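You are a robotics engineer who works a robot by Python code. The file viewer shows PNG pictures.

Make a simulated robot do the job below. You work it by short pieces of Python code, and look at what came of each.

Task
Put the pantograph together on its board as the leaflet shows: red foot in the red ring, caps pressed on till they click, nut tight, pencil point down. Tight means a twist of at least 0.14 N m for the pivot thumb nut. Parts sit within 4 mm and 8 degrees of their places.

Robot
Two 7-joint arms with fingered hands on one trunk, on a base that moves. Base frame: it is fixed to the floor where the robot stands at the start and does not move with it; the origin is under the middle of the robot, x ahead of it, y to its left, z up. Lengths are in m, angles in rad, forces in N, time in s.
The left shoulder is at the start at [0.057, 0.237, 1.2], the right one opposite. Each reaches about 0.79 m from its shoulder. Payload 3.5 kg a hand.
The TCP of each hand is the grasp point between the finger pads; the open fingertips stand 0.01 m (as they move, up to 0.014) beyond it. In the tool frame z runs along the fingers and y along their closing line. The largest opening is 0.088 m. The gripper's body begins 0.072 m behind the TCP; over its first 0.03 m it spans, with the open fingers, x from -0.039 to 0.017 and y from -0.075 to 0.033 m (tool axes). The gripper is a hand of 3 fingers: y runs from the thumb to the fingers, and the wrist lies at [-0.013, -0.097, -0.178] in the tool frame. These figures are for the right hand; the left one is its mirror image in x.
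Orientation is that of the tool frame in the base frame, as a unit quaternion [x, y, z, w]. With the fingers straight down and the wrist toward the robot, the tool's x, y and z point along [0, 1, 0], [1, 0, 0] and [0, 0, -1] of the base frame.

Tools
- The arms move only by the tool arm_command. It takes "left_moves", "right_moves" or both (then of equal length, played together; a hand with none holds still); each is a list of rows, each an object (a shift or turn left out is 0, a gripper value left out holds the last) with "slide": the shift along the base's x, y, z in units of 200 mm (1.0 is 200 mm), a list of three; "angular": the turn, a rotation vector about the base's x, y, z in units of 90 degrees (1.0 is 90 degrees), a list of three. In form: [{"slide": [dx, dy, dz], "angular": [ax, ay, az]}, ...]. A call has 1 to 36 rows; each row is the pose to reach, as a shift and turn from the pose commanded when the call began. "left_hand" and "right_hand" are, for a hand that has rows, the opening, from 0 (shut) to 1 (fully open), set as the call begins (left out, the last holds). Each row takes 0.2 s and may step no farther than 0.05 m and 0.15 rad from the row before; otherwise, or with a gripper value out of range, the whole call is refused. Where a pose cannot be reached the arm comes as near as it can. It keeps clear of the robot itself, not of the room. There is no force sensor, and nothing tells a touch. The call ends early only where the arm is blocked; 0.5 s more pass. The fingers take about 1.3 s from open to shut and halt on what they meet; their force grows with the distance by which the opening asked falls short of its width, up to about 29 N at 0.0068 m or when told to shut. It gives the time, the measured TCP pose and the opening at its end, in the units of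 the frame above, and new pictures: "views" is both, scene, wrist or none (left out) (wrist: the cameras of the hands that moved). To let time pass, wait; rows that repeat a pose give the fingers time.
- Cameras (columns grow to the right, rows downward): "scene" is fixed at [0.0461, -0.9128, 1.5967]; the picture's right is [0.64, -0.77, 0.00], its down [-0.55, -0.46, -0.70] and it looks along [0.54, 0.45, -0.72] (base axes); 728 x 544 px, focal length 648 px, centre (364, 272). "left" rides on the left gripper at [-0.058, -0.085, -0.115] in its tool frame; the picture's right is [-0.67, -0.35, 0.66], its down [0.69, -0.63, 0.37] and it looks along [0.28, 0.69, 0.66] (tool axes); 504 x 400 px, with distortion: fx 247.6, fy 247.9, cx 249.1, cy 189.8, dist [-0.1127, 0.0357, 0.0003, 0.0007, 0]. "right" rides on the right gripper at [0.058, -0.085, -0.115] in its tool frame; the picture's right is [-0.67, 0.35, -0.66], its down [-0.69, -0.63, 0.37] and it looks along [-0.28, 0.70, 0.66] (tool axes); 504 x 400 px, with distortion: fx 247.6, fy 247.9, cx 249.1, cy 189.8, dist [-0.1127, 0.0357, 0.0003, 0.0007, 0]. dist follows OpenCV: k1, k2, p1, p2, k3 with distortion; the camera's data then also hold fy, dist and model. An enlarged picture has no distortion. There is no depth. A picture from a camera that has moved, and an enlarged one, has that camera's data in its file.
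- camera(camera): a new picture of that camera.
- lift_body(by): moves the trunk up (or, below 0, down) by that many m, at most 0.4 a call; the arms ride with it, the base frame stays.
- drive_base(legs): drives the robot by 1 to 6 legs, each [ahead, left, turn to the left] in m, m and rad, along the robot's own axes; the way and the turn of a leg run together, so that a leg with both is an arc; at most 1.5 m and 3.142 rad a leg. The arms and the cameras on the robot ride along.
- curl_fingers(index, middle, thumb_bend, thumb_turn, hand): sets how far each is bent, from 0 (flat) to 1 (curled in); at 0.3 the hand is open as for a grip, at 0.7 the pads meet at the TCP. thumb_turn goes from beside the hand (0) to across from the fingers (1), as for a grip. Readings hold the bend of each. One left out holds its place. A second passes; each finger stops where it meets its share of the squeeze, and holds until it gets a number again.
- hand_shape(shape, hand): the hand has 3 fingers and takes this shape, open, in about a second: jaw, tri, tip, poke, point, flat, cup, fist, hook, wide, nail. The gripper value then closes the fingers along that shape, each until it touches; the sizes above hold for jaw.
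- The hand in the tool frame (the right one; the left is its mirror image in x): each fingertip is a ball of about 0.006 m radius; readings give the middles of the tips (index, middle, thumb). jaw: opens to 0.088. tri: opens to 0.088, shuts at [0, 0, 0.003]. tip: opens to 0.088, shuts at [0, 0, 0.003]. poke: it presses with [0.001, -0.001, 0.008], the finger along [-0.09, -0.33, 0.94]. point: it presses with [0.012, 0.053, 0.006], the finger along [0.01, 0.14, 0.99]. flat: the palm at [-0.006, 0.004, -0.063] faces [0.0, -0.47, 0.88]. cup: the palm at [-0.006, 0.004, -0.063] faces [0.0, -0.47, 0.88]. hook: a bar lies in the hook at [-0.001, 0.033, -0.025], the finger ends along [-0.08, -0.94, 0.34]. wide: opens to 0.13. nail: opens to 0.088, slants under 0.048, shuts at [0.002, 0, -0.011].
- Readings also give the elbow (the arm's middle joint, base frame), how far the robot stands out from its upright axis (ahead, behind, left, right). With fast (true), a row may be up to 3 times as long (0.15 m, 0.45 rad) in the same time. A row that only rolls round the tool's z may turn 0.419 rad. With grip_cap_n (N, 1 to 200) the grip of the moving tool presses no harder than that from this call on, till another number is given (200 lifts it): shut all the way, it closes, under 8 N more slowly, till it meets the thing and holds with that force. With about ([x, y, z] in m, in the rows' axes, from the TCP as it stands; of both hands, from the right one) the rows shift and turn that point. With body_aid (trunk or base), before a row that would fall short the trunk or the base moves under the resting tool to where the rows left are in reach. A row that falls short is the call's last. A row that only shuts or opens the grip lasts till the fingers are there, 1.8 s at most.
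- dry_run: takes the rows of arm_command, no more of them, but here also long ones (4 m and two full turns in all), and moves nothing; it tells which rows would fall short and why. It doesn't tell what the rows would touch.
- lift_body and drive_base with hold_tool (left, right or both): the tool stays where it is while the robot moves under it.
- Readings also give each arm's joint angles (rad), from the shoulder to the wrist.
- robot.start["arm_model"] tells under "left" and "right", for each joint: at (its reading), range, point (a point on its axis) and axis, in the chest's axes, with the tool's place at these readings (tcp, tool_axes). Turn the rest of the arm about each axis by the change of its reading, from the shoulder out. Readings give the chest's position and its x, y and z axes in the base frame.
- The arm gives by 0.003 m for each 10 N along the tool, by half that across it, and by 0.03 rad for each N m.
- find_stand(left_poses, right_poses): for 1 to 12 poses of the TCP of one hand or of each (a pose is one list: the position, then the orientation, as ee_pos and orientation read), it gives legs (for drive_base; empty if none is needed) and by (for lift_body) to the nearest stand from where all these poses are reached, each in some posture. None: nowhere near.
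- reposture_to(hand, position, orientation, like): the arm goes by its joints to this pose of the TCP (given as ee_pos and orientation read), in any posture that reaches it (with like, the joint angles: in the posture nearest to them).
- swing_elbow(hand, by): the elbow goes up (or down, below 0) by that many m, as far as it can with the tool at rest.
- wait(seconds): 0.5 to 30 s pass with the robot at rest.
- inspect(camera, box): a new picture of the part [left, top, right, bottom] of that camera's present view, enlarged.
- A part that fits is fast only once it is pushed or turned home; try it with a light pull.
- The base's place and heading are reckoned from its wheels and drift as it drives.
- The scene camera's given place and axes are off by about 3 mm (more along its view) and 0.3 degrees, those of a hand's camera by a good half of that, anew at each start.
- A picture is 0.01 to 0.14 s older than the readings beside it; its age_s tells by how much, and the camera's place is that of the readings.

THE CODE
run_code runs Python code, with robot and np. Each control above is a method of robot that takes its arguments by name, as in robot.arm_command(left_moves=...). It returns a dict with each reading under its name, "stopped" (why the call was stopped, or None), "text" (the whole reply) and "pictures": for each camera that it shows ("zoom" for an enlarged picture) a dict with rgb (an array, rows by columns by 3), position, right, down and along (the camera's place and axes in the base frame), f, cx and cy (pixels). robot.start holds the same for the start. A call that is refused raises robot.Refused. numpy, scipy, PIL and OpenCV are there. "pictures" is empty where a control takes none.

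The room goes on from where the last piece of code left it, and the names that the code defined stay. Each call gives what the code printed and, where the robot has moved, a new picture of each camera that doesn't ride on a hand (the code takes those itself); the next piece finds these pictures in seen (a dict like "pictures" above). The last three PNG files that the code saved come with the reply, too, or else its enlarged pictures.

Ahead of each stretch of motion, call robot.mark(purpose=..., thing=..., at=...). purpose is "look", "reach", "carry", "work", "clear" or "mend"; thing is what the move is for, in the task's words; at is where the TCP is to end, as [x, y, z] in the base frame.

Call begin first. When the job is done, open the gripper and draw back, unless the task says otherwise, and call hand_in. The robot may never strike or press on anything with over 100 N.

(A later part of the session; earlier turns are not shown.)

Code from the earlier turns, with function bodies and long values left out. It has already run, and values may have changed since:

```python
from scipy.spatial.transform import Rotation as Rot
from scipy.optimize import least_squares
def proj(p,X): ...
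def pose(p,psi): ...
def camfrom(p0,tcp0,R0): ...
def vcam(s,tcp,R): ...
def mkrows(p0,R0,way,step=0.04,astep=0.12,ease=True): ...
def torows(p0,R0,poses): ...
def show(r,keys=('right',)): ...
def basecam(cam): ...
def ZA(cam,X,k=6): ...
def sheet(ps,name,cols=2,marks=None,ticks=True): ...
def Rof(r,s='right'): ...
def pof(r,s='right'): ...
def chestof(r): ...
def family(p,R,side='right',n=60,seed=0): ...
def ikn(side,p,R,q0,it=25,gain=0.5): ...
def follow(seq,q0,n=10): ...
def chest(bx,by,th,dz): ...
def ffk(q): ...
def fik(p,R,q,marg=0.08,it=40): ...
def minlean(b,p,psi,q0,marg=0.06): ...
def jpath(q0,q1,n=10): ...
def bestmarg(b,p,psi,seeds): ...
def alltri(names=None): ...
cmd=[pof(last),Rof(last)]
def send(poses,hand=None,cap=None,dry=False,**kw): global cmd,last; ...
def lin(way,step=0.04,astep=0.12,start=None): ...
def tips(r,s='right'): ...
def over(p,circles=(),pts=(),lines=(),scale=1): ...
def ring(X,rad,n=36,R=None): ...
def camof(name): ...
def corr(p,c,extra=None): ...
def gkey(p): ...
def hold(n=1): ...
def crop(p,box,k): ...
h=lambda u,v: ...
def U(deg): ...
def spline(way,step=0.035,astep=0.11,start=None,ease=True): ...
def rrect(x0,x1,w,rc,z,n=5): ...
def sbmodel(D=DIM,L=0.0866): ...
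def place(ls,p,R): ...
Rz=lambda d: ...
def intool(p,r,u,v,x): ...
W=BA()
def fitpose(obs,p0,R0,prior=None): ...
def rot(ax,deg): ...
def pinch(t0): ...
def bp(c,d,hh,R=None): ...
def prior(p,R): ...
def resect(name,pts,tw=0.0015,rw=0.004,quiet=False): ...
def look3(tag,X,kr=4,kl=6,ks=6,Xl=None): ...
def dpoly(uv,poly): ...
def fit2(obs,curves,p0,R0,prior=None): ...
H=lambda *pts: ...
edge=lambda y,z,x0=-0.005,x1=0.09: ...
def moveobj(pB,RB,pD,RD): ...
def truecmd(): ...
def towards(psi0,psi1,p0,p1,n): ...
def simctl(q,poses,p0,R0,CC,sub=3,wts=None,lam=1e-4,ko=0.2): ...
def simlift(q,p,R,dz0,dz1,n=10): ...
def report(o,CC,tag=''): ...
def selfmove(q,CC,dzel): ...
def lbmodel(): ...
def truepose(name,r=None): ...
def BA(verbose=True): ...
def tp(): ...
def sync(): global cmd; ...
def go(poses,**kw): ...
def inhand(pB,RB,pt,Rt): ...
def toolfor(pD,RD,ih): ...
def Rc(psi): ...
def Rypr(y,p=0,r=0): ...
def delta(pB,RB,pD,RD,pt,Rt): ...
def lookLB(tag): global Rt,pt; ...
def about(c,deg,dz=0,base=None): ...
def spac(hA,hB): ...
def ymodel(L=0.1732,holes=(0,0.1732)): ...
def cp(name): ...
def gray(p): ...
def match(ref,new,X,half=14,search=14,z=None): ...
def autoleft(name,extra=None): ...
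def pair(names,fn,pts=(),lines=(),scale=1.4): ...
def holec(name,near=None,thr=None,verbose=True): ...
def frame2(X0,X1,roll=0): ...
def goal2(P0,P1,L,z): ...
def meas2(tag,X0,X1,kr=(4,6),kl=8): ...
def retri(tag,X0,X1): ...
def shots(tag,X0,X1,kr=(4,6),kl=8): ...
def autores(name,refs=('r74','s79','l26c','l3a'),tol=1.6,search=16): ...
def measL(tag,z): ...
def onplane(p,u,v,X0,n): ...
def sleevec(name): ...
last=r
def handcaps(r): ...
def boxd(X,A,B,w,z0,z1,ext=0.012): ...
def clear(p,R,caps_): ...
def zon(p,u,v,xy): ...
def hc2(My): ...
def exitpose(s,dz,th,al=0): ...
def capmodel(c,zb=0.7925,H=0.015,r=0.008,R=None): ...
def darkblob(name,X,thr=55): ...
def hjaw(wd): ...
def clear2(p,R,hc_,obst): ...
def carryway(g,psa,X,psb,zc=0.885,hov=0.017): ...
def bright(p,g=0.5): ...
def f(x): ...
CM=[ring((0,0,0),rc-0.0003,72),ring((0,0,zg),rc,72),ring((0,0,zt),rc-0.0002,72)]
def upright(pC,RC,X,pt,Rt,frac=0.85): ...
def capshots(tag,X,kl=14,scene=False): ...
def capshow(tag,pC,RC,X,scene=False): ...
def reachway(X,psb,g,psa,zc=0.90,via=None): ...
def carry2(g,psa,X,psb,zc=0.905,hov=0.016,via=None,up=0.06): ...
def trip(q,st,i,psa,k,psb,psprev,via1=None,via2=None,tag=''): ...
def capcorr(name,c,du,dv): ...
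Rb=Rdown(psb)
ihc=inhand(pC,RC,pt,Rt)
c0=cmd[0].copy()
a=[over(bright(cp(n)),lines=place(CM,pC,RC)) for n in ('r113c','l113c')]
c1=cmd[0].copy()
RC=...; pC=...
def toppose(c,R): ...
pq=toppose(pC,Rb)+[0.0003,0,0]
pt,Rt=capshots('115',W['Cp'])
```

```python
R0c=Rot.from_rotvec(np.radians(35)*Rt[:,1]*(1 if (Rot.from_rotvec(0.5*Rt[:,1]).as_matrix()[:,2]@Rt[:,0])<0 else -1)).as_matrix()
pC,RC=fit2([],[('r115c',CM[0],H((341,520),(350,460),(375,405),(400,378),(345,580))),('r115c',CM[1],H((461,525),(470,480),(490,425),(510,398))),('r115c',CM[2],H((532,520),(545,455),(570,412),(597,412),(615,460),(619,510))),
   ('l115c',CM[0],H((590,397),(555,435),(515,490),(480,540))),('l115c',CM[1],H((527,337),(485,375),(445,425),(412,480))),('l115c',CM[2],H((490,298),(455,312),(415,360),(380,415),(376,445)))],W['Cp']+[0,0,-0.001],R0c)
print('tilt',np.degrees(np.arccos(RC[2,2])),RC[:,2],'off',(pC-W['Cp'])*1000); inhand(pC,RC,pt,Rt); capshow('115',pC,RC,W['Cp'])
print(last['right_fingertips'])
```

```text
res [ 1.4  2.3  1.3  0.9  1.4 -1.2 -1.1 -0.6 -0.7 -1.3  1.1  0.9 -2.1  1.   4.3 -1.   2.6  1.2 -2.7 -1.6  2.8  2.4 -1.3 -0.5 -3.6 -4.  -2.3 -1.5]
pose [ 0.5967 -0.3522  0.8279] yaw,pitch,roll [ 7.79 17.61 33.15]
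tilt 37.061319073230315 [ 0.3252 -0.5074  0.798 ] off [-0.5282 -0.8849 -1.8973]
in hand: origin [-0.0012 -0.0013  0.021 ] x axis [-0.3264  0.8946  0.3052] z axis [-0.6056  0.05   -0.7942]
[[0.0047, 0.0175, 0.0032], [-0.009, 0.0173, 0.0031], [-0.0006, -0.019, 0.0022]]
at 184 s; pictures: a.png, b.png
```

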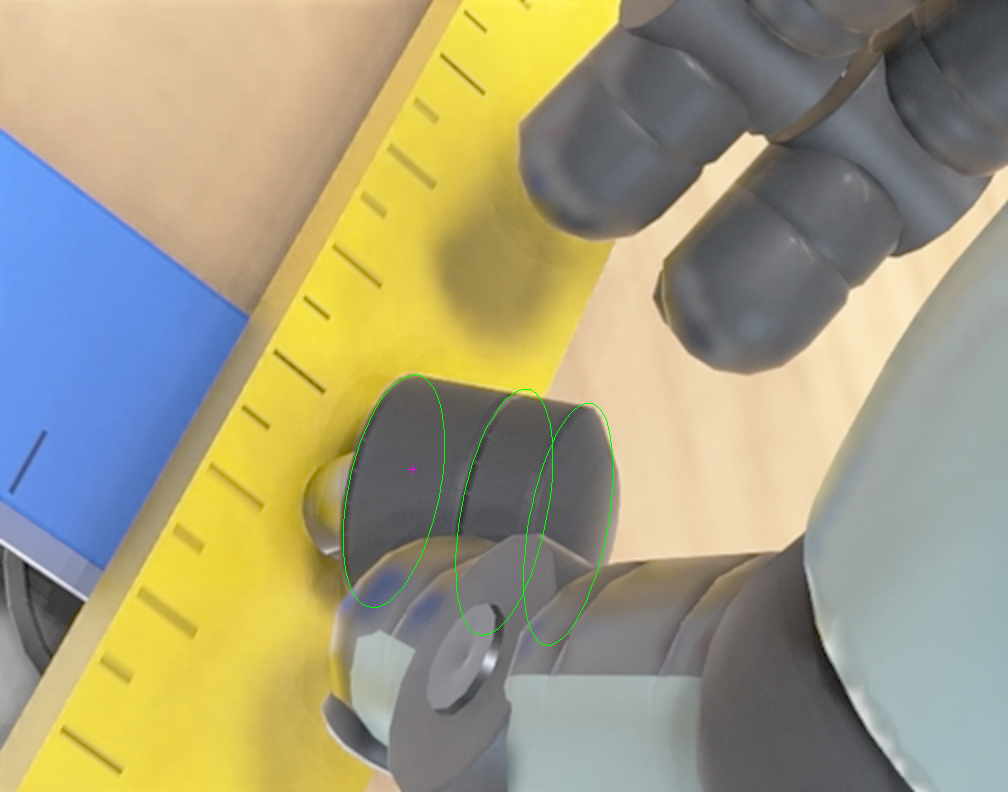

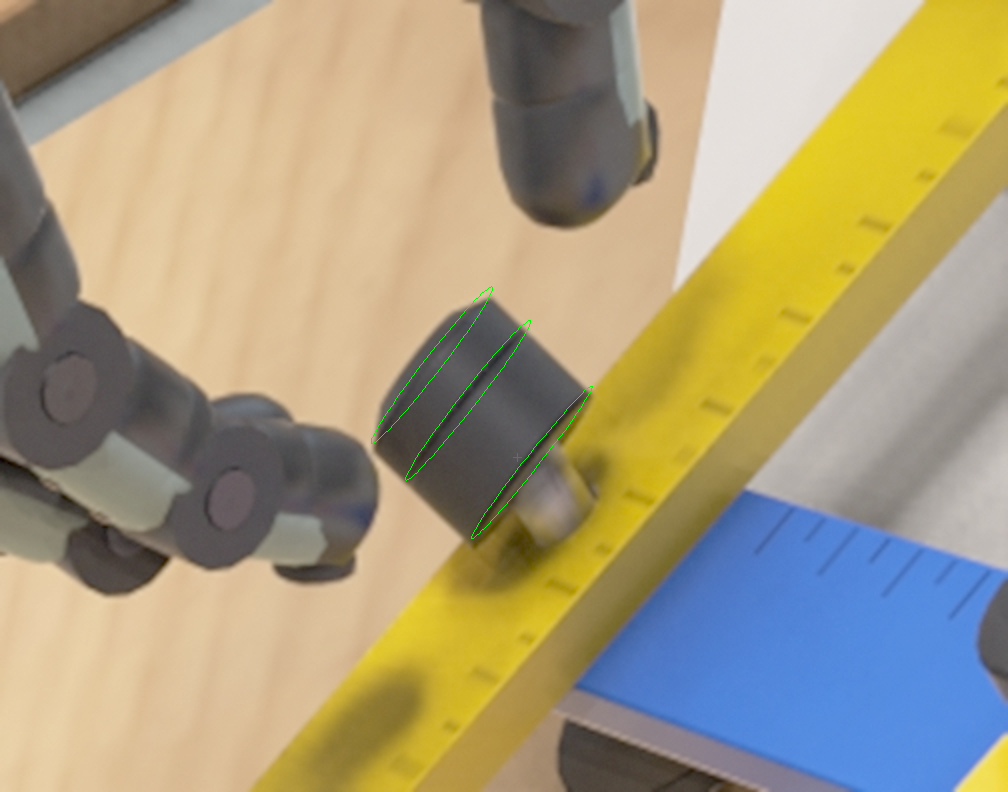

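```python
a=RC[:,2]; rvc=np.cross([0,0,1.],a); rvc/=np.linalg.norm(rvc); tilt=np.degrees(np.arccos(a[2]))
Rg=Rot.from_rotvec(rvc*np.radians(31)).as_matrix()@Rb
cmid=pC+a*0.0082; pg=cmid-Rg@[-0.002,-0.0003,0.0033]; off=cmd[0]-pt; print(pg,off)
ps=lin([(pg+off*0.5-Rg[:,2]*0.006,Rg),(pg+off*0.5,Rg)],astep=0.11)
hj=hjaw(0.0246)
for p_,R_ in ps:
    d=min(np.min(np.hypot(np.maximum(0,np.linalg.norm(((p_+np.linspace(a_,b_,12)@R_.T-pC)@RC)[:,:2],axis=1)-0.008),np.maximum(0,np.abs(((p_+np.linspace(a_,b_,12)@R_.T-pC)@RC)[:,2]-0.0066)-0.0066)))-r_ for a_,b_,r_ in hj.values())
    print(round(d*1000,1),clear(p_,R_,hj))
t=send(ps,dry=True)
if 'every row' in t:
    robot.mark(purpose='mend',thing='second cap',at=[float(v) for v in pg])
    r=go(ps)
    pt,Rt=capshots('116',W['Cp']); inhand(pC,RC,pt,Rt); capshow('116',pC,RC,W['Cp'])
```

```text
[ 0.5997 -0.3561  0.8383] [-0.001   0.0001  0.0006]
4.8 {'LY': (np.float64(15.5), 'Md'), 'SY': (np.float64(69.3), 'Id'), 'SB': (np.float64(22.1), 'Md'), 'board': (np.float64(41.6), 'Md')}
4.2 {'LY': (np.float64(13.2), 'Md'), 'SY': (np.float64(70.6), 'Id'), 'SB': (np.float64(19.9), 'Md'), 'board': (np.float64(39.3), 'Md')}
3.8 {'LY': (np.float64(11.2), 'Md'), 'SY': (np.float64(72.0), 'Id'), 'SB': (np.float64(17.8), 'Md'), 'board': (np.float64(37.1), 'Md')}
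3.2 {'LY': (np.float64(9.3), 'Md'), 'SY': (np.float64(73.5), 'Id'), 'SB': (np.float64(15.8), 'Md'), 'board': (np.float64(35.0), 'Md')}
2.8 {'LY': (np.float64(7.6), 'Md'), 'SY': (np.float64(75.1), 'Id'), 'SB': (np.float64(14.0), 'Md'), 'board': (np.float64(32.9), 'Md')}
2.6 {'LY': (np.float64(1.8), 'Md'), 'SY': (np.float64(70.9), 'Id'), 'SB': (np.float64(8.7), 'Md'), 'board': (np.float64(27.8), 'Md')}
6 every row is in reach
right fingertips at the last pose, as now bent (base frame): [[0.611, -0.344, 0.838], [0.616, -0.355, 0.831], [0.582, -0.366, 0.838]]
t 186.1 stopped None
right [ 0.5986 -0.3577  0.8383] psi 28.96 zaxis [-0.2847  0.4287 -0.8574] w 0.0246 q [ 1.16  1.14 -1.47  1.77  1.85 -0.42  0.4 ] elbow [0.3941, -0.676, 1.1265]
  err mm [-0.6 -1.6 -0.3] deg [-0.23  0.3   0.3 ]
  true [ 0.6003 -0.3576  0.8408] err mm [ 1.1 -1.5  2.2] deg [-0.25  0.21  0.27] tips [[0.0047, 0.016, 0.0028], [-0.009, 0.0173, 0.0031], [0.0002, -0.0185, 0.0017]]
left resected {'stPV': np.float64(0.2), 'stMU': np.float64(0.2), 'stMV': np.float64(0.3), 'pd': np.float64(0.4), 'pc': np.float64(0.5)}
r116 resected {'stMU': 0.2, 'stMV': 0.5, 'pd': 0.5} [-0.4  0.3  0.2]
in hand: origin [-0.0009  0.0004  0.0138] x axis [-0.4282  0.9025  0.047 ] z axis [-0.1087  0.0002 -0.9941]
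at 186 s; pictures: scene, a.png, b.png
```

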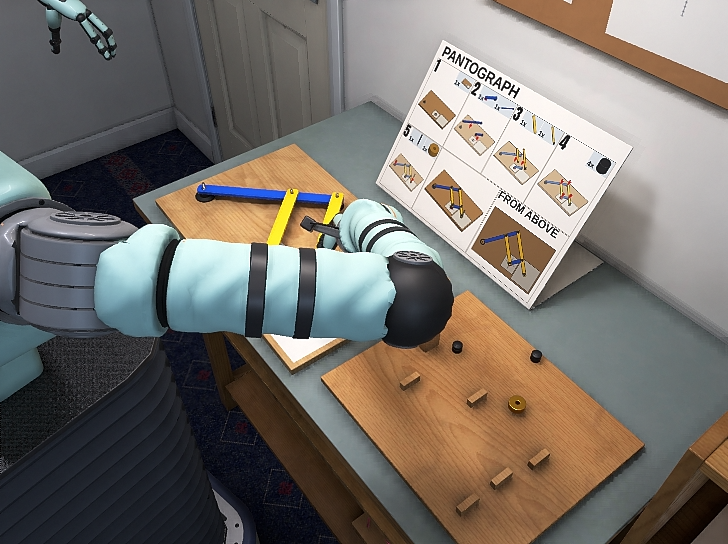

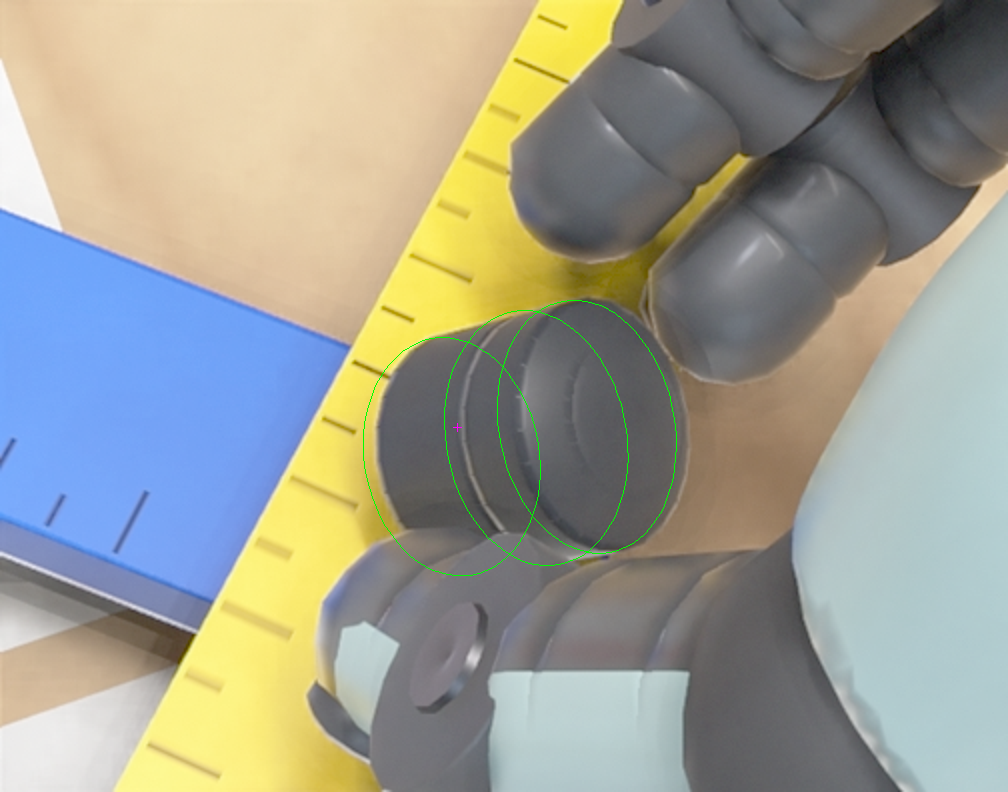

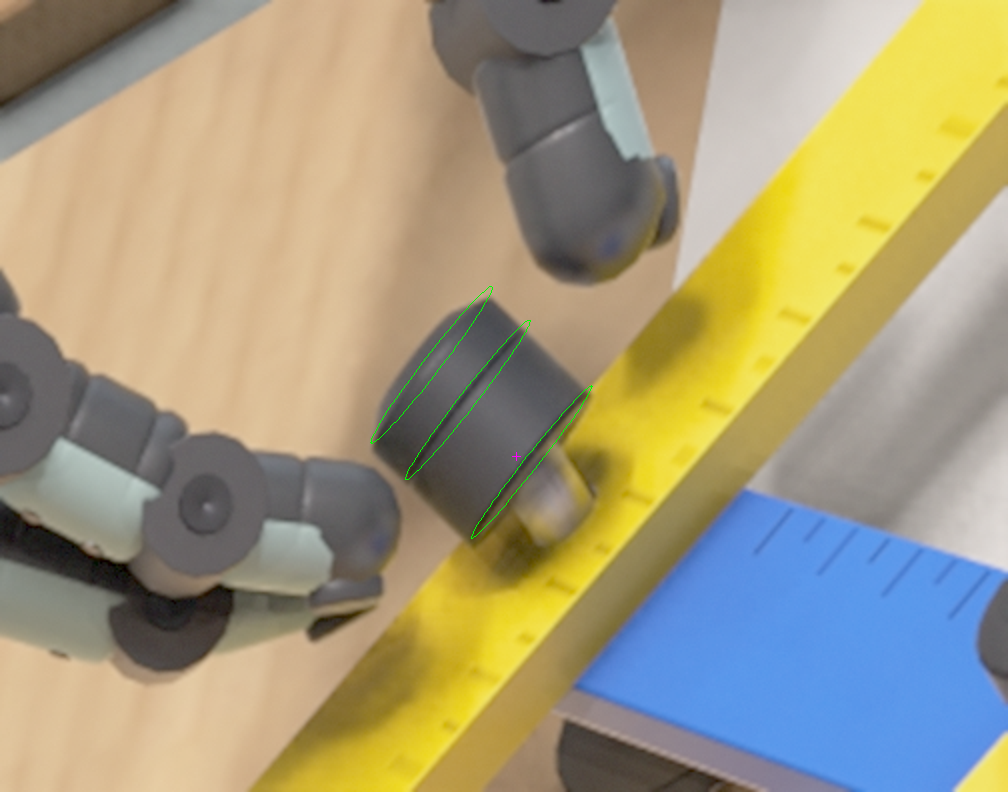

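```python
lpts=[('l116c',CM[0],H((590,397),(555,435),(515,490),(480,540))),('l116c',CM[1],H((527,337),(485,375),(445,425),(412,480))),('l116c',CM[2],H((490,298),(455,312),(415,360),(380,415),(376,445)))]
pC2,RC2=fit2([],[('r116c',CM[0],H((378,440),(385,385),(415,347),(395,515))),('r116c',CM[1],H((462,430),(467,370),(490,330),(475,490),(500,528))),('r116c',CM[2],H((522,410),(528,350),(548,312),(590,297),(650,330),(683,400),(688,460),(660,528),(605,551),(545,500)))]+lpts,pC,RC)
i2=inhand(pC2,RC2,pt,Rt); midt=i2[0]+i2[1][:,2]*0.0082; print('mid in tool',midt)
d=Rt@(midt-np.array([-0.002,-0.0005,0.0035])); print(d)
if np.linalg.norm(d)<0.004:
    if np.linalg.norm(d)>0.0009: r=go([(cmd[0]+d,cmd[1])])
    r=go(hold(1),hand=0.0,cap=5)
    pt,Rt=capshots('117',W['Cp']); inhand(pC2,RC2,pt,Rt); capshow('117',pC2,RC2,W['Cp'])
```

```text
res [-0.2  1.4  0.4  0.2 -0.2  0.7  0.3  0.3 -0.6 -3.2 -1.2  1.2  0.6  0.5  0.1  0.6 -0.   0.8 -1.7 -3.2  2.5  1.9 -1.4 -3.4  4.1  3.6  0.5 -3.4 -2.8
 -2.8 -1.1  0.7]
pose [ 0.5976 -0.3523  0.8276] yaw,pitch,roll [10.67 17.02 35.07]
in hand: origin [-0.0014  0.0012  0.0138] x axis [-0.3848  0.921   0.0603] z axis [-0.133   0.0093 -0.9911]
mid in tool [-0.0025  0.0013  0.0057]
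[ 0.0011  0.0014 -0.0022]
t 186.5 stopped None
right [ 0.5993 -0.3563  0.8375] psi 28.96 zaxis [-0.2847  0.4287 -0.8574] w 0.0246 q [ 1.15  1.14 -1.48  1.76  1.84 -0.42  0.4 ] elbow [0.3908, -0.6747, 1.1217]
  err mm [-1.  -1.6  1.1] deg [-0.23  0.3   0.3 ]
  true [ 0.6001 -0.3561  0.8371] err mm [-0.3 -1.4  0.7] deg [-0.17  0.19  0.27] tips [[0.0047, 0.016, 0.0028], [-0.009, 0.0173, 0.0031], [0.0002, -0.0185, 0.0017]]
t 187.6 stopped None
right [ 0.5992 -0.3562  0.8377] psi 28.96 zaxis [-0.2847  0.4287 -0.8574] w 0.0115 q [ 1.15  1.14 -1.48  1.77  1.84 -0.42  0.4 ] elbow [0.3908, -0.6747, 1.1217]
  err mm [-1.1 -1.5  1.3] deg [-0.23  0.3   0.3 ]
  true [ 0.6    -0.3559  0.8373] err mm [-0.3 -1.2  0.9] deg [-0.19  0.16  0.29] tips [[0.0054, 0.0097, 0.0034], [-0.0089, 0.0092, 0.0031], [0.0001, -0.0132, 0.0032]]
left resected {'stPV': np.float64(0.2), 'stMU': np.float64(0.4), 'stMV': np.float64(0.4), 'pd': np.float64(0.8), 'pc': np.float64(0.6)}
r117 resected {'stMU': 0.5, 'stMV': 0.4, 'pd': 0.3} [0.4 0.1 0.1]
in hand: origin [-0.0006 -0.      0.0108] x axis [-0.3859  0.9204  0.0622] z axis [-0.1328  0.0113 -0.9911]
at 188 s; pictures: scene, a.png, b.png
```

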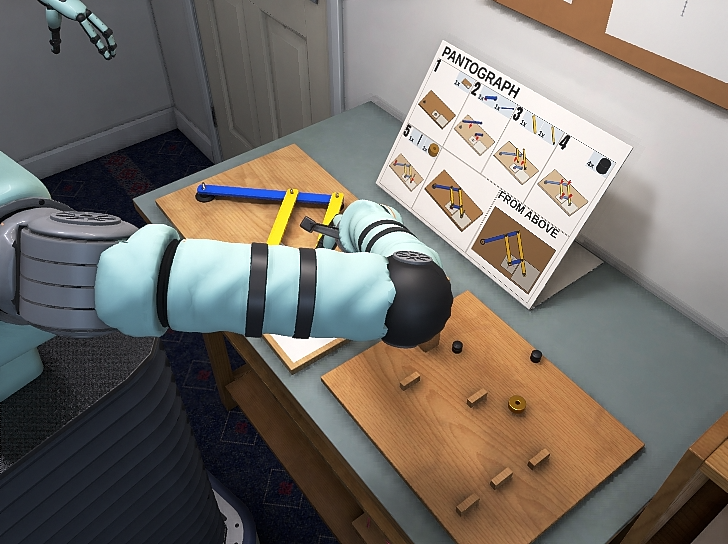

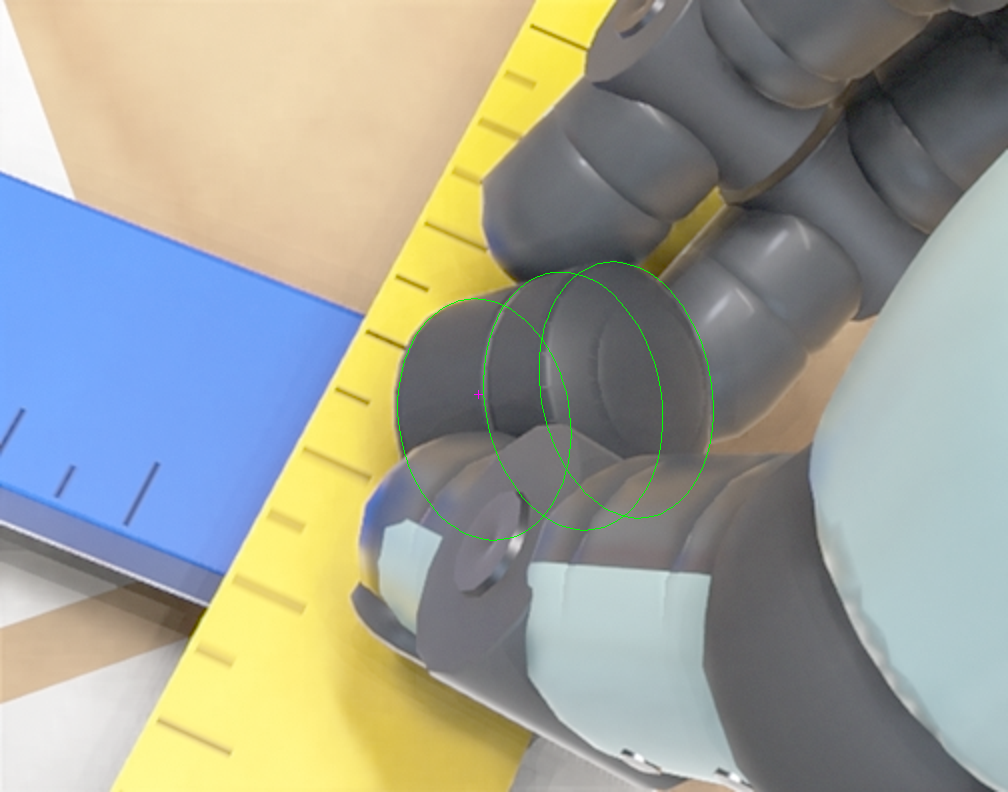

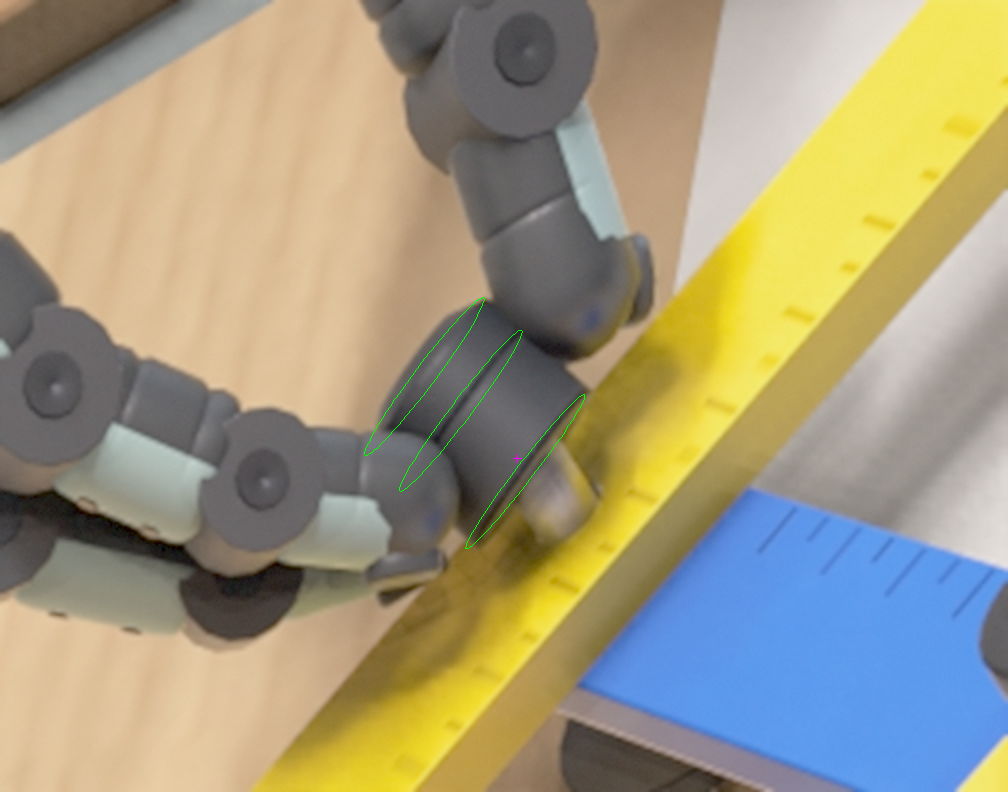

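```python
ihc=inhand(pC2,RC2,pt,Rt)
pn,Rn=upright(pC2,RC2,W['Cp']+[0,0,0.0035],pt,Rt,frac=0.93); pn=pn+(pt-cmd[0])*0.5
c0=cmd[0].copy(); first=(c0+[0.0006,-0.001,0.0065],cmd[1])
ps=[first]+lin([(pn,Rn)],start=first,astep=0.11)
print([(p_+R_@ihc[0]+(pt-c0)-W['Cp']).round(4) for p_,R_ in ps])
r=go(ps,hand=0.0,cap=7)
pt,Rt=capshots('118',W['Cp']+[0,0,0.004]); pC,RC=pt+Rt@ihc[0],Rt@ihc[1]; print('pred off',(pC-W['Cp'])*1000); capshow('118',pC,RC,W['Cp'])
```

```text
in hand: origin [-0.0006 -0.      0.0108] x axis [-0.3859  0.9204  0.0622] z axis [-0.1328  0.0113 -0.9911]
[array([ 0.0011, -0.0019,  0.0043]), array([ 0.0009, -0.0016,  0.0039]), array([ 0.0007, -0.0014,  0.0037]), array([ 0.0005, -0.0013,  0.0036]), array([ 0.0004, -0.0011,  0.0036]), array([ 0.0002, -0.001 ,  0.0037]), array([ 0.0001, -0.0008,  0.0039])]
t 189.5 stopped None
right [ 0.5974 -0.3494  0.8453] psi 28.22 zaxis [ 0.0494 -0.0692 -0.9964] w 0.0114 q [ 1.23  1.04 -1.49  2.07  0.86 -1.11  1.46] elbow [0.421, -0.6507, 1.123]
  err mm [ 1.  -0.3  1.7] deg [-0.14  0.09  0.08]
  true [ 0.5972 -0.3481  0.8448] err mm [0.9 1.  1.2] deg [-0.07 -0.06  0.02] tips [[0.0045, 0.0091, 0.0027], [-0.009, 0.0086, 0.0027], [0.0009, -0.0117, 0.0014]]
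left resected {'stPV': np.float64(0.5), 'stMU': np.float64(0.3), 'stMV': np.float64(0.3), 'pd': np.float64(0.4), 'pc': np.float64(0.5)}
r118 resected {'stPV': 0.3, 'stMV': 0.3} [-0.3  0.5  0.1]
pred off [0.5541 1.1881 3.8042]
at 190 s; pictures: scene, a.png, b.png
```

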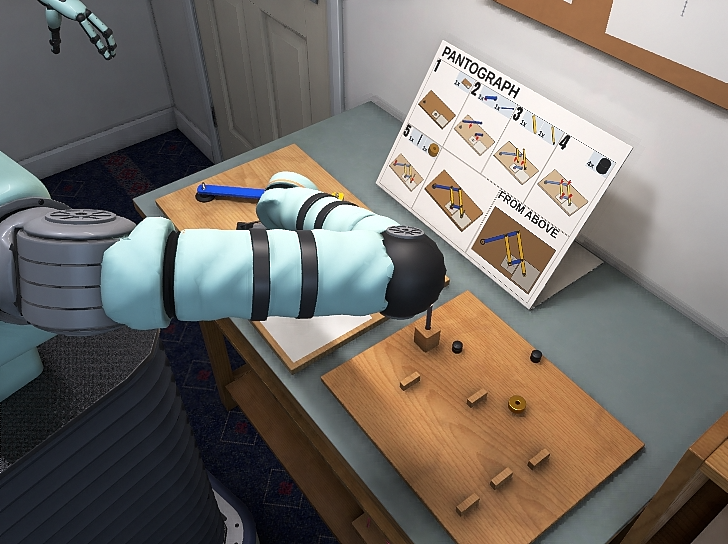

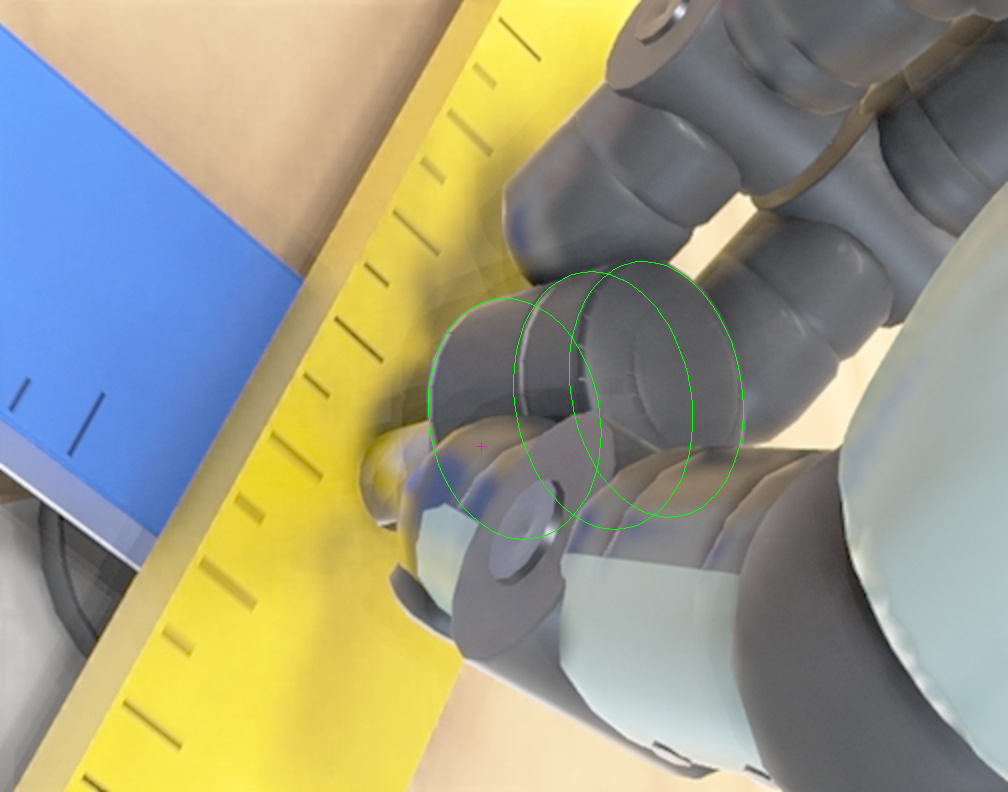

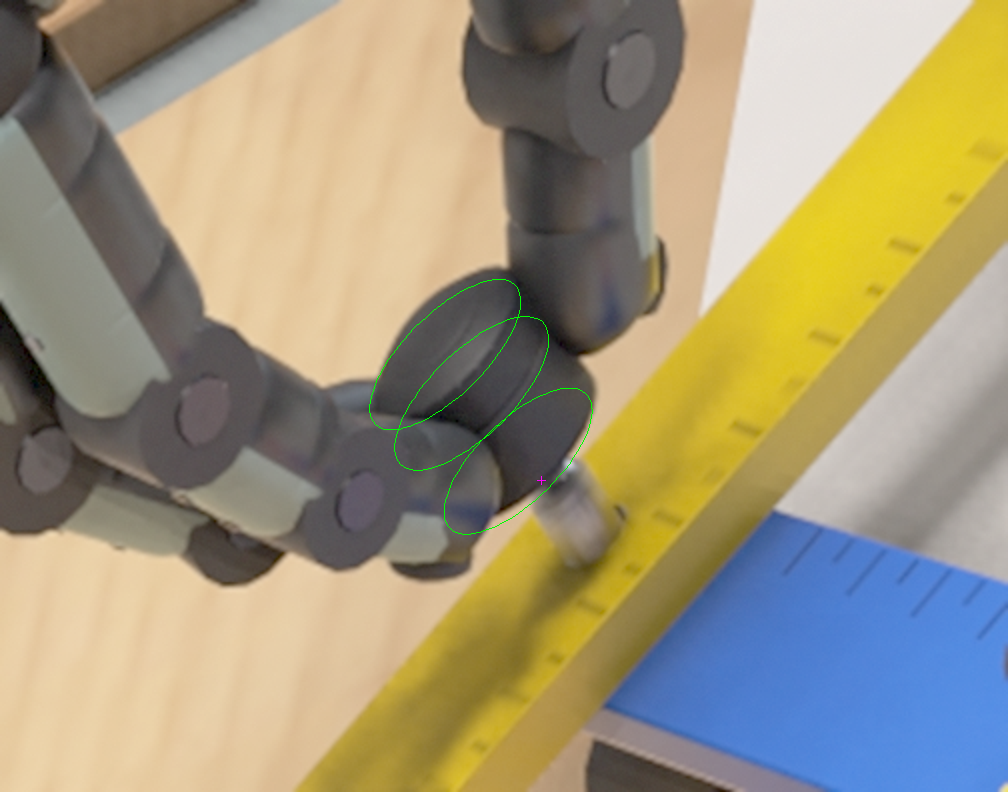

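```python
def capfit(tag,rp,lp,p0,R0=None):
    cur=[('r'+tag+'c',CM[i],H(*rp[i])) for i in range(3) if rp[i]]+[('l'+tag+'c',CM[i],H(*lp[i])) for i in range(3) if lp[i]]
    return fit2([],cur,p0,np.eye(3) if R0 is None else R0)
pC,RC=capfit('118',[[(430,400),(440,345),(470,308),(434,440)],[(521,385),(527,330),(550,287)],[(582,380),(585,325),(605,275),(690,278),(728,330),(743,410)]],
   [[(596,395),(583,440),(550,478),(505,508)],[(549,340),(535,380),(505,420)],[(500,267),(450,285),(405,330),(378,378),(520,315),(495,360),(455,402)]],pC)
print('tilt',np.degrees(RC[:2,2]))
def pinbase(tag,rp,lp,X):
    def f(x):
        rg=ring((x[0],x[1],0.8217),0.003); return [dpoly(np.array(uv),proj(cp(c+tag+'c'),rg)) for c,pts in (('r',rp),('l',lp)) for uv in H(*pts)]
    s=least_squares(f,X[:2],x_scale=1e-3); print('pin',s.x,s.fun.round(1)); return s.x
xy=pinbase('118',[(360,478),(368,447),(368,510)],[(570,566),(600,553),(617,525)],W['Cp']); print('off',(pC[:2]-xy)*1000)
Lq=place(CM,pC,RC)+[ring(np.r_[xy,0.8217],0.003)]
sheet([over(bright(cp(n)),lines=Lq) for n in ('r118c','l118c')],'a.png')
```

```text
res [-0.5  0.7  1.9 -0.7 -1.1 -1.3 -0.2 -2.4 -3.  -0.9  0.4  0.8 -0.8  0.4  1.4 -0.5 -3.1  1.4  2.5  2.5  1.1  1.1  0.2 -0.5  3.6  2.9  2.3]
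pose [ 0.5967 -0.3503  0.8344] yaw,pitch,roll [-4.94  4.48  0.19]
tilt [ 4.4454 -0.578 ]
pin [ 0.5961 -0.3516] [ 0.4 -0.1  2.5  2.2  0.2 -2.1]
off [0.6537 1.3028]
a.png tile 504 396
at 190 s; pictures: a.png
```

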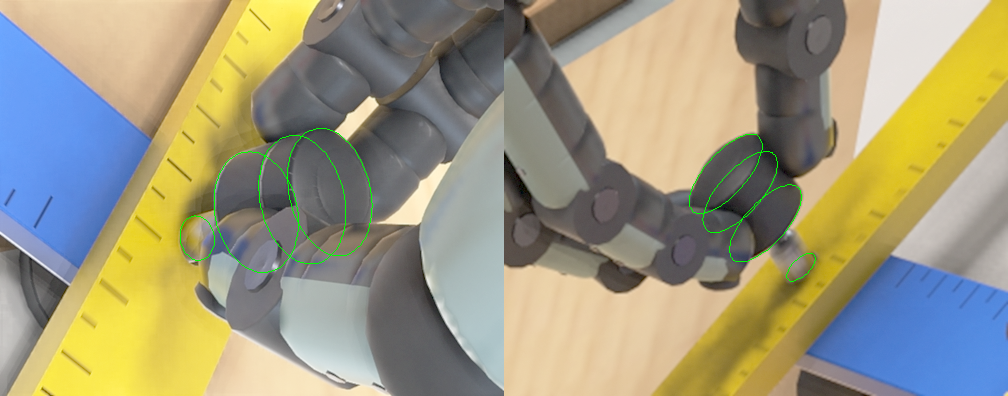

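```python
W['Cp']=np.r_[xy,0.8298]; ihc=inhand(pC,RC,pt,Rt)
c0=cmd[0].copy(); sh=np.array([-0.0003,-0.0007,0])
r=go([(c0+sh+[0,0,-z],cmd[1]) for z in (0.002,0.005,0.008,0.0103)])
pt,Rt=capshots('119',W['Cp']); pC,RC=pt+Rt@ihc[0],Rt@ihc[1]; print('pred',pC)
sheet([over(bright(cp(n)),lines=place(CM,pC,RC)) for n in ('r119c','l119c')],'a.png')
```

```text
in hand: origin [-0.0004 -0.0009  0.01  ] x axis [-0.5334  0.8351  0.1345] z axis [-0.1301  0.0761 -0.9886]
t 190.8 stopped None
right [ 0.5969 -0.35    0.8338] psi 28.22 zaxis [ 0.0494 -0.0692 -0.9964] w 0.0118 q [ 1.21  1.03 -1.49  2.05  0.83 -1.09  1.45] elbow [0.4202, -0.6473, 1.1177]
  err mm [ 0.8 -0.2  0.5] deg [-0.14  0.09  0.08]
  true [ 0.597  -0.3509  0.8347] err mm [ 0.9 -1.   1.3] deg [-0.05  0.13  0.08] tips [[0.0045, 0.0091, 0.0027], [-0.009, 0.0086, 0.0027], [0.0009, -0.0117, 0.0014]]
left resected {'stPV': np.float64(0.2), 'stMU': np.float64(0.1), 'stMV': np.float64(0.2), 'pd': np.float64(0.7), 'pc': np.float64(0.5)}
r119 resected {'stPV': 0.7, 'stMV': 0.8} [-0.8 -0.5  0.8]
pred [ 0.597  -0.3516  0.8238]
a.png tile 504 396
at 191 s; pictures: scene, a.png
```

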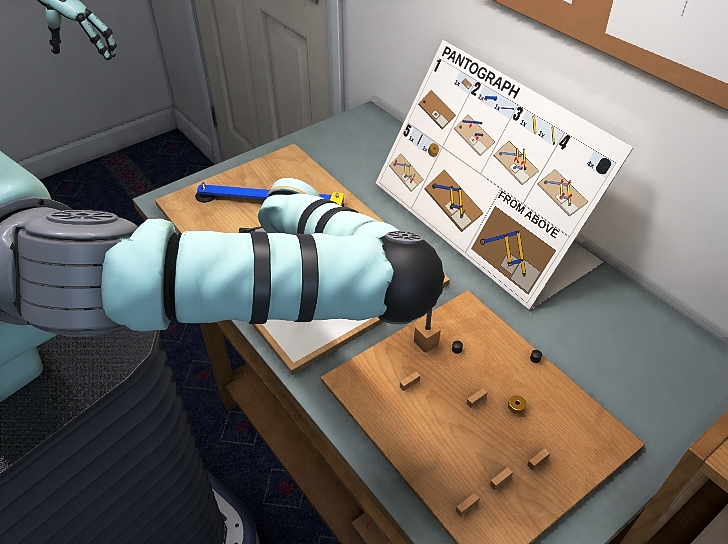

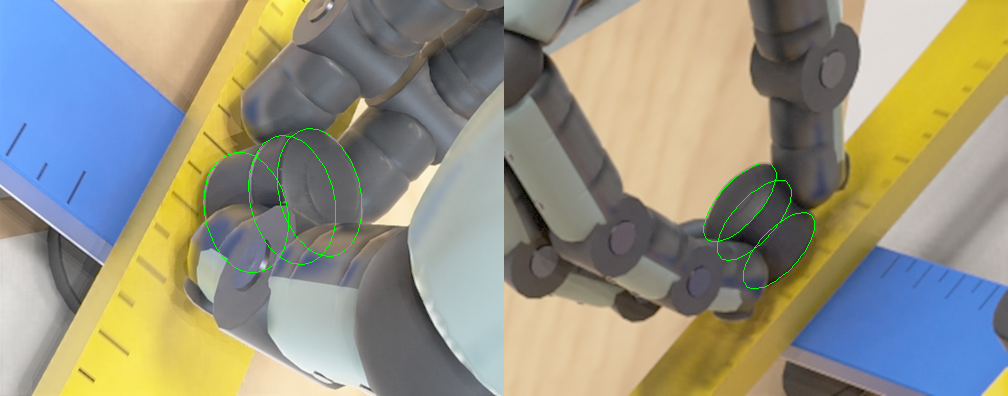

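```python
r=go(hold(1),hand=0.27)
if r['right_grip_width']>0.019:
    pq=toppose(np.array([0.5966,-0.3516]),Rb)+[0.0003,0,0]
    robot.mark(purpose='work',thing='second cap',at=[float(pq[0]),float(pq[1]),0.844])
    r=go([((cmd[0]+pq+[0,0,0.8495])/2,Rot.from_matrix([cmd[1],Rb]).mean().as_matrix()),(pq+[0,0,0.8495],Rb)])
    pt,Rt=capshots('120',W['Cp']); pC,RC=np.array([0.5966,-0.3516,0.8233]),np.eye(3); print('cap in tool',Rt.T@(pC-pt)); capshow('120',pC,RC,W['Cp'])
```

```text
t 192.0 stopped None
right [ 0.5971 -0.3501  0.834 ] psi 28.22 zaxis [ 0.0494 -0.0692 -0.9964] w 0.0239 q [ 1.21  1.03 -1.49  2.05  0.83 -1.09  1.45] elbow [0.4202, -0.6473, 1.1177]
  err mm [ 1.  -0.3  0.7] deg [-0.14  0.09  0.08]
  true [ 0.5972 -0.351   0.8348] err mm [ 1.2 -1.2  1.5] deg [-0.05  0.11  0.08] tips [[0.0051, 0.0169, 0.0025], [-0.0096, 0.0181, 0.0037], [-0.0002, -0.0178, 0.0021]]
t 193.4 stopped None
right [ 0.5951 -0.3508  0.8486] psi 28.25 zaxis [ 0.0027  0.0007 -1.    ] w 0.024 q [ 1.23  1.08 -1.48  2.06  0.91 -1.    1.39] elbow [0.4154, -0.6585, 1.1369]
  err mm [-0.6 -0.8 -0.9] deg [ 0.04 -0.16  0.25]
  true [ 0.596  -0.3501  0.8498] err mm [ 0.3 -0.1  0.3] deg [ 0.01 -0.23  0.19] tips [[0.0051, 0.0173, 0.0034], [-0.0096, 0.0181, 0.0037], [-0.0002, -0.0178, 0.0021]]
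left resected {'stPV': np.float64(0.2), 'stMU': np.float64(0.3), 'stMV': np.float64(0.3), 'pd': np.float64(0.4), 'pc': np.float64(0.4)}
r120 resected {'stPV': 0.4, 'stMV': 0.4} [-0.5  0.3  0.1]
cap in tool [-0.0015  0.0003  0.0259]
at 193 s; pictures: scene, a.png, b.png
```

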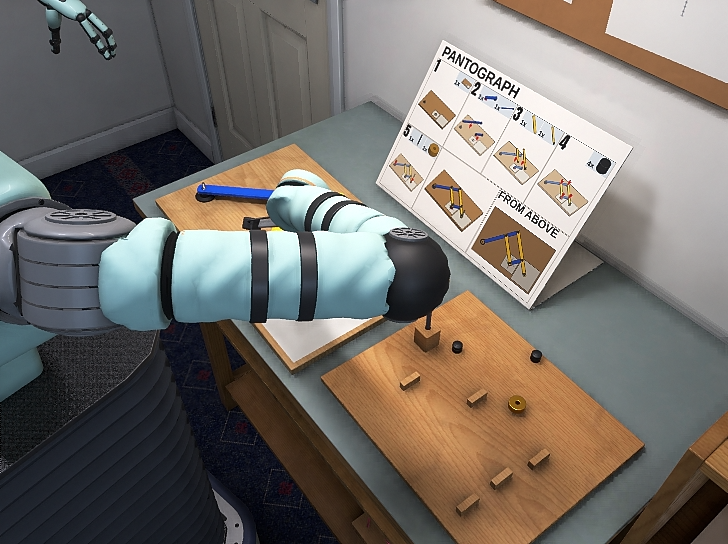

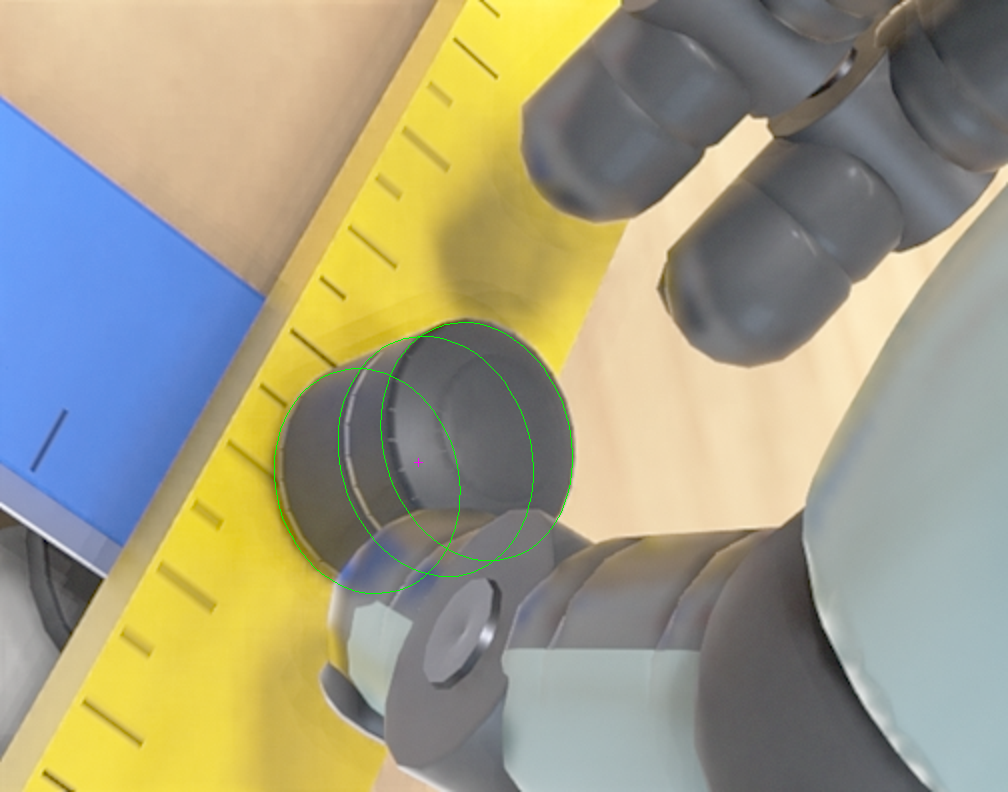

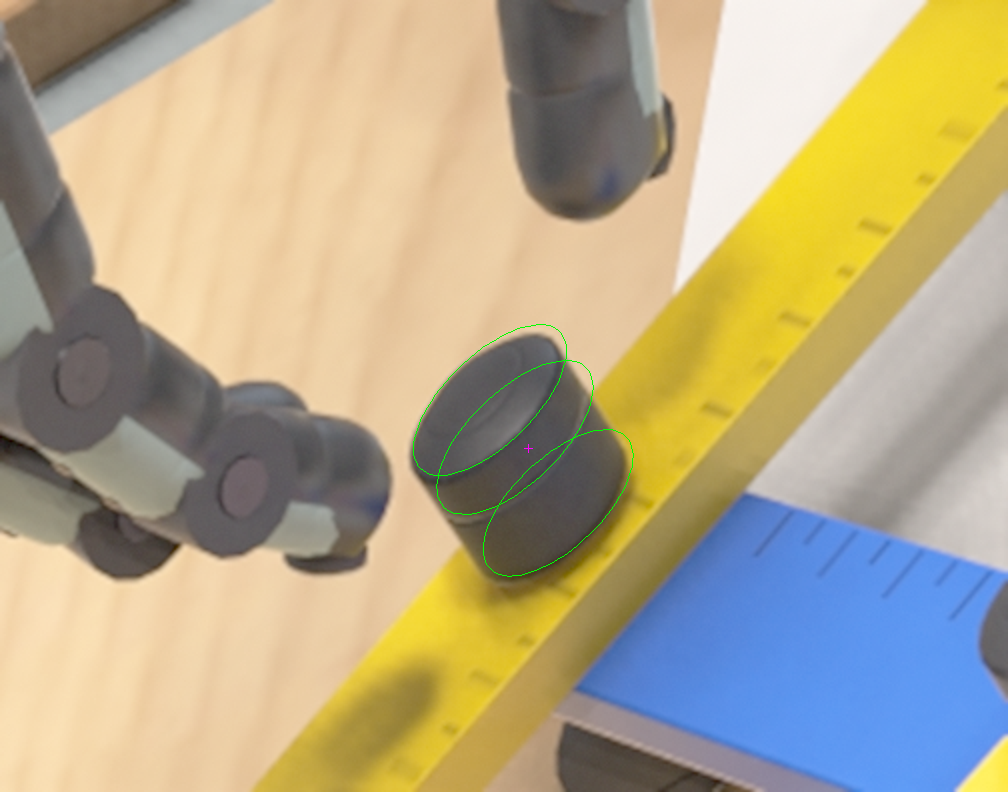

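```python
def presscap(tag,R,X):
    c0=cmd[0].copy()
    go(hold(1),hand=0.0,cap=200)
    r=go([(np.r_[c0[:2],z],R) for z in (0.8455,0.8425,0.8395,0.8368)])
    pt,Rt=capshots(tag,X); print('give mm',(pt[2]-cmd[0][2])*1000)
    return pt,Rt
pt,Rt=presscap('121',Rb,W['Cp']); pC=np.array([0.597,-0.3512,0.822])
a=[over(bright(cp(n)),lines=place(CM,pC,np.eye(3))) for n in ('r121c','l121c')]
pq=np.r_[cmd[0][:2],0]
r=go([(pq+[0,0,z],Rb) for z in (0.846,0.848,0.847,0.840,0.8328)],hand=0.28,cap=6)
pt,Rt=capshots('122',W['Cp']); print('cap in tool',Rt.T@(pC-pt)); capshow('122',pC,np.eye(3),W['Cp']); sheet(a,'c.png')
```

```text
t 194.9 stopped None
right [ 0.5951 -0.3508  0.8485] psi 28.25 zaxis [ 0.0027  0.0007 -1.    ] w 0.0 q [ 1.23  1.08 -1.48  2.06  0.91 -1.    1.39] elbow [0.4154, -0.6585, 1.1369]
  err mm [-0.6 -0.8 -1. ] deg [ 0.04 -0.16  0.25]
  true [ 0.5959 -0.3502  0.8498] err mm [ 0.2 -0.3  0.3] deg [ 0.01 -0.22  0.18] tips [[0.0041, 0.0017, 0.0031], [-0.0093, 0.0001, 0.0032], [-0.001, -0.0027, 0.002]]
t 196.2 stopped None
right [ 0.5949 -0.3499  0.8446] psi 28.15 zaxis [ 0.0082  0.0021 -1.    ] w 0.0 q [ 1.24  1.08 -1.5   2.05  0.88 -0.97  1.4 ] elbow [0.4156, -0.6565, 1.132]
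  err mm [-0.8  0.1  7.8] deg [ 0.12 -0.47  0.15]
  true [ 0.5951 -0.3524  0.8426] err mm [-0.6 -2.4  5.8] deg [ 0.04 -0.33  0.38] tips [[0.0052, -0.0024, 0.0019], [-0.0102, 0.0001, 0.0024], [-0.002, 0.0019, 0.0001]]
left resected {'stPV': np.float64(0.3), 'stMU': np.float64(0.3), 'stMV': np.float64(0.3), 'pd': np.float64(0.4), 'pc': np.float64(0.3)}
r121 resected {'stPV': 0.5, 'stMV': 0.6} [-0.1 -1.   0.3]
give mm 5.969587718544722
t 197.7 stopped None
right [ 0.5917 -0.3506  0.8345] psi 28.25 zaxis [ 0.0027  0.0007 -1.    ] w 0.0249 q [ 1.21  1.06 -1.5   2.04  0.85 -0.98  1.42] elbow [0.4139, -0.6555, 1.1218]
  err mm [-4.  -0.6  1.7] deg [ 0.04 -0.16  0.25]
  true [ 0.5941 -0.3508  0.8315] err mm [-1.6 -0.8 -1.3] deg [-0.04 -0.18  0.28] tips [[0.005, 0.0183, 0.0026], [-0.0095, 0.0186, 0.0024], [0.0, -0.0189, 0.0013]]
left resected {'stPV': np.float64(0.1), 'stMU': np.float64(0.4), 'stMV': np.float64(0.1), 'pd': np.float64(0.2), 'pc': np.float64(0.3)}
r122 resected {'stPV': 1.1, 'stMU': 1.0, 'stMV': 0.3} [-0.  -0.3 -0.9]
cap in tool [-0.0022  0.003   0.0101]
c.png tile 504 396
at 198 s; pictures: scene, a.png, b.png, c.png
```

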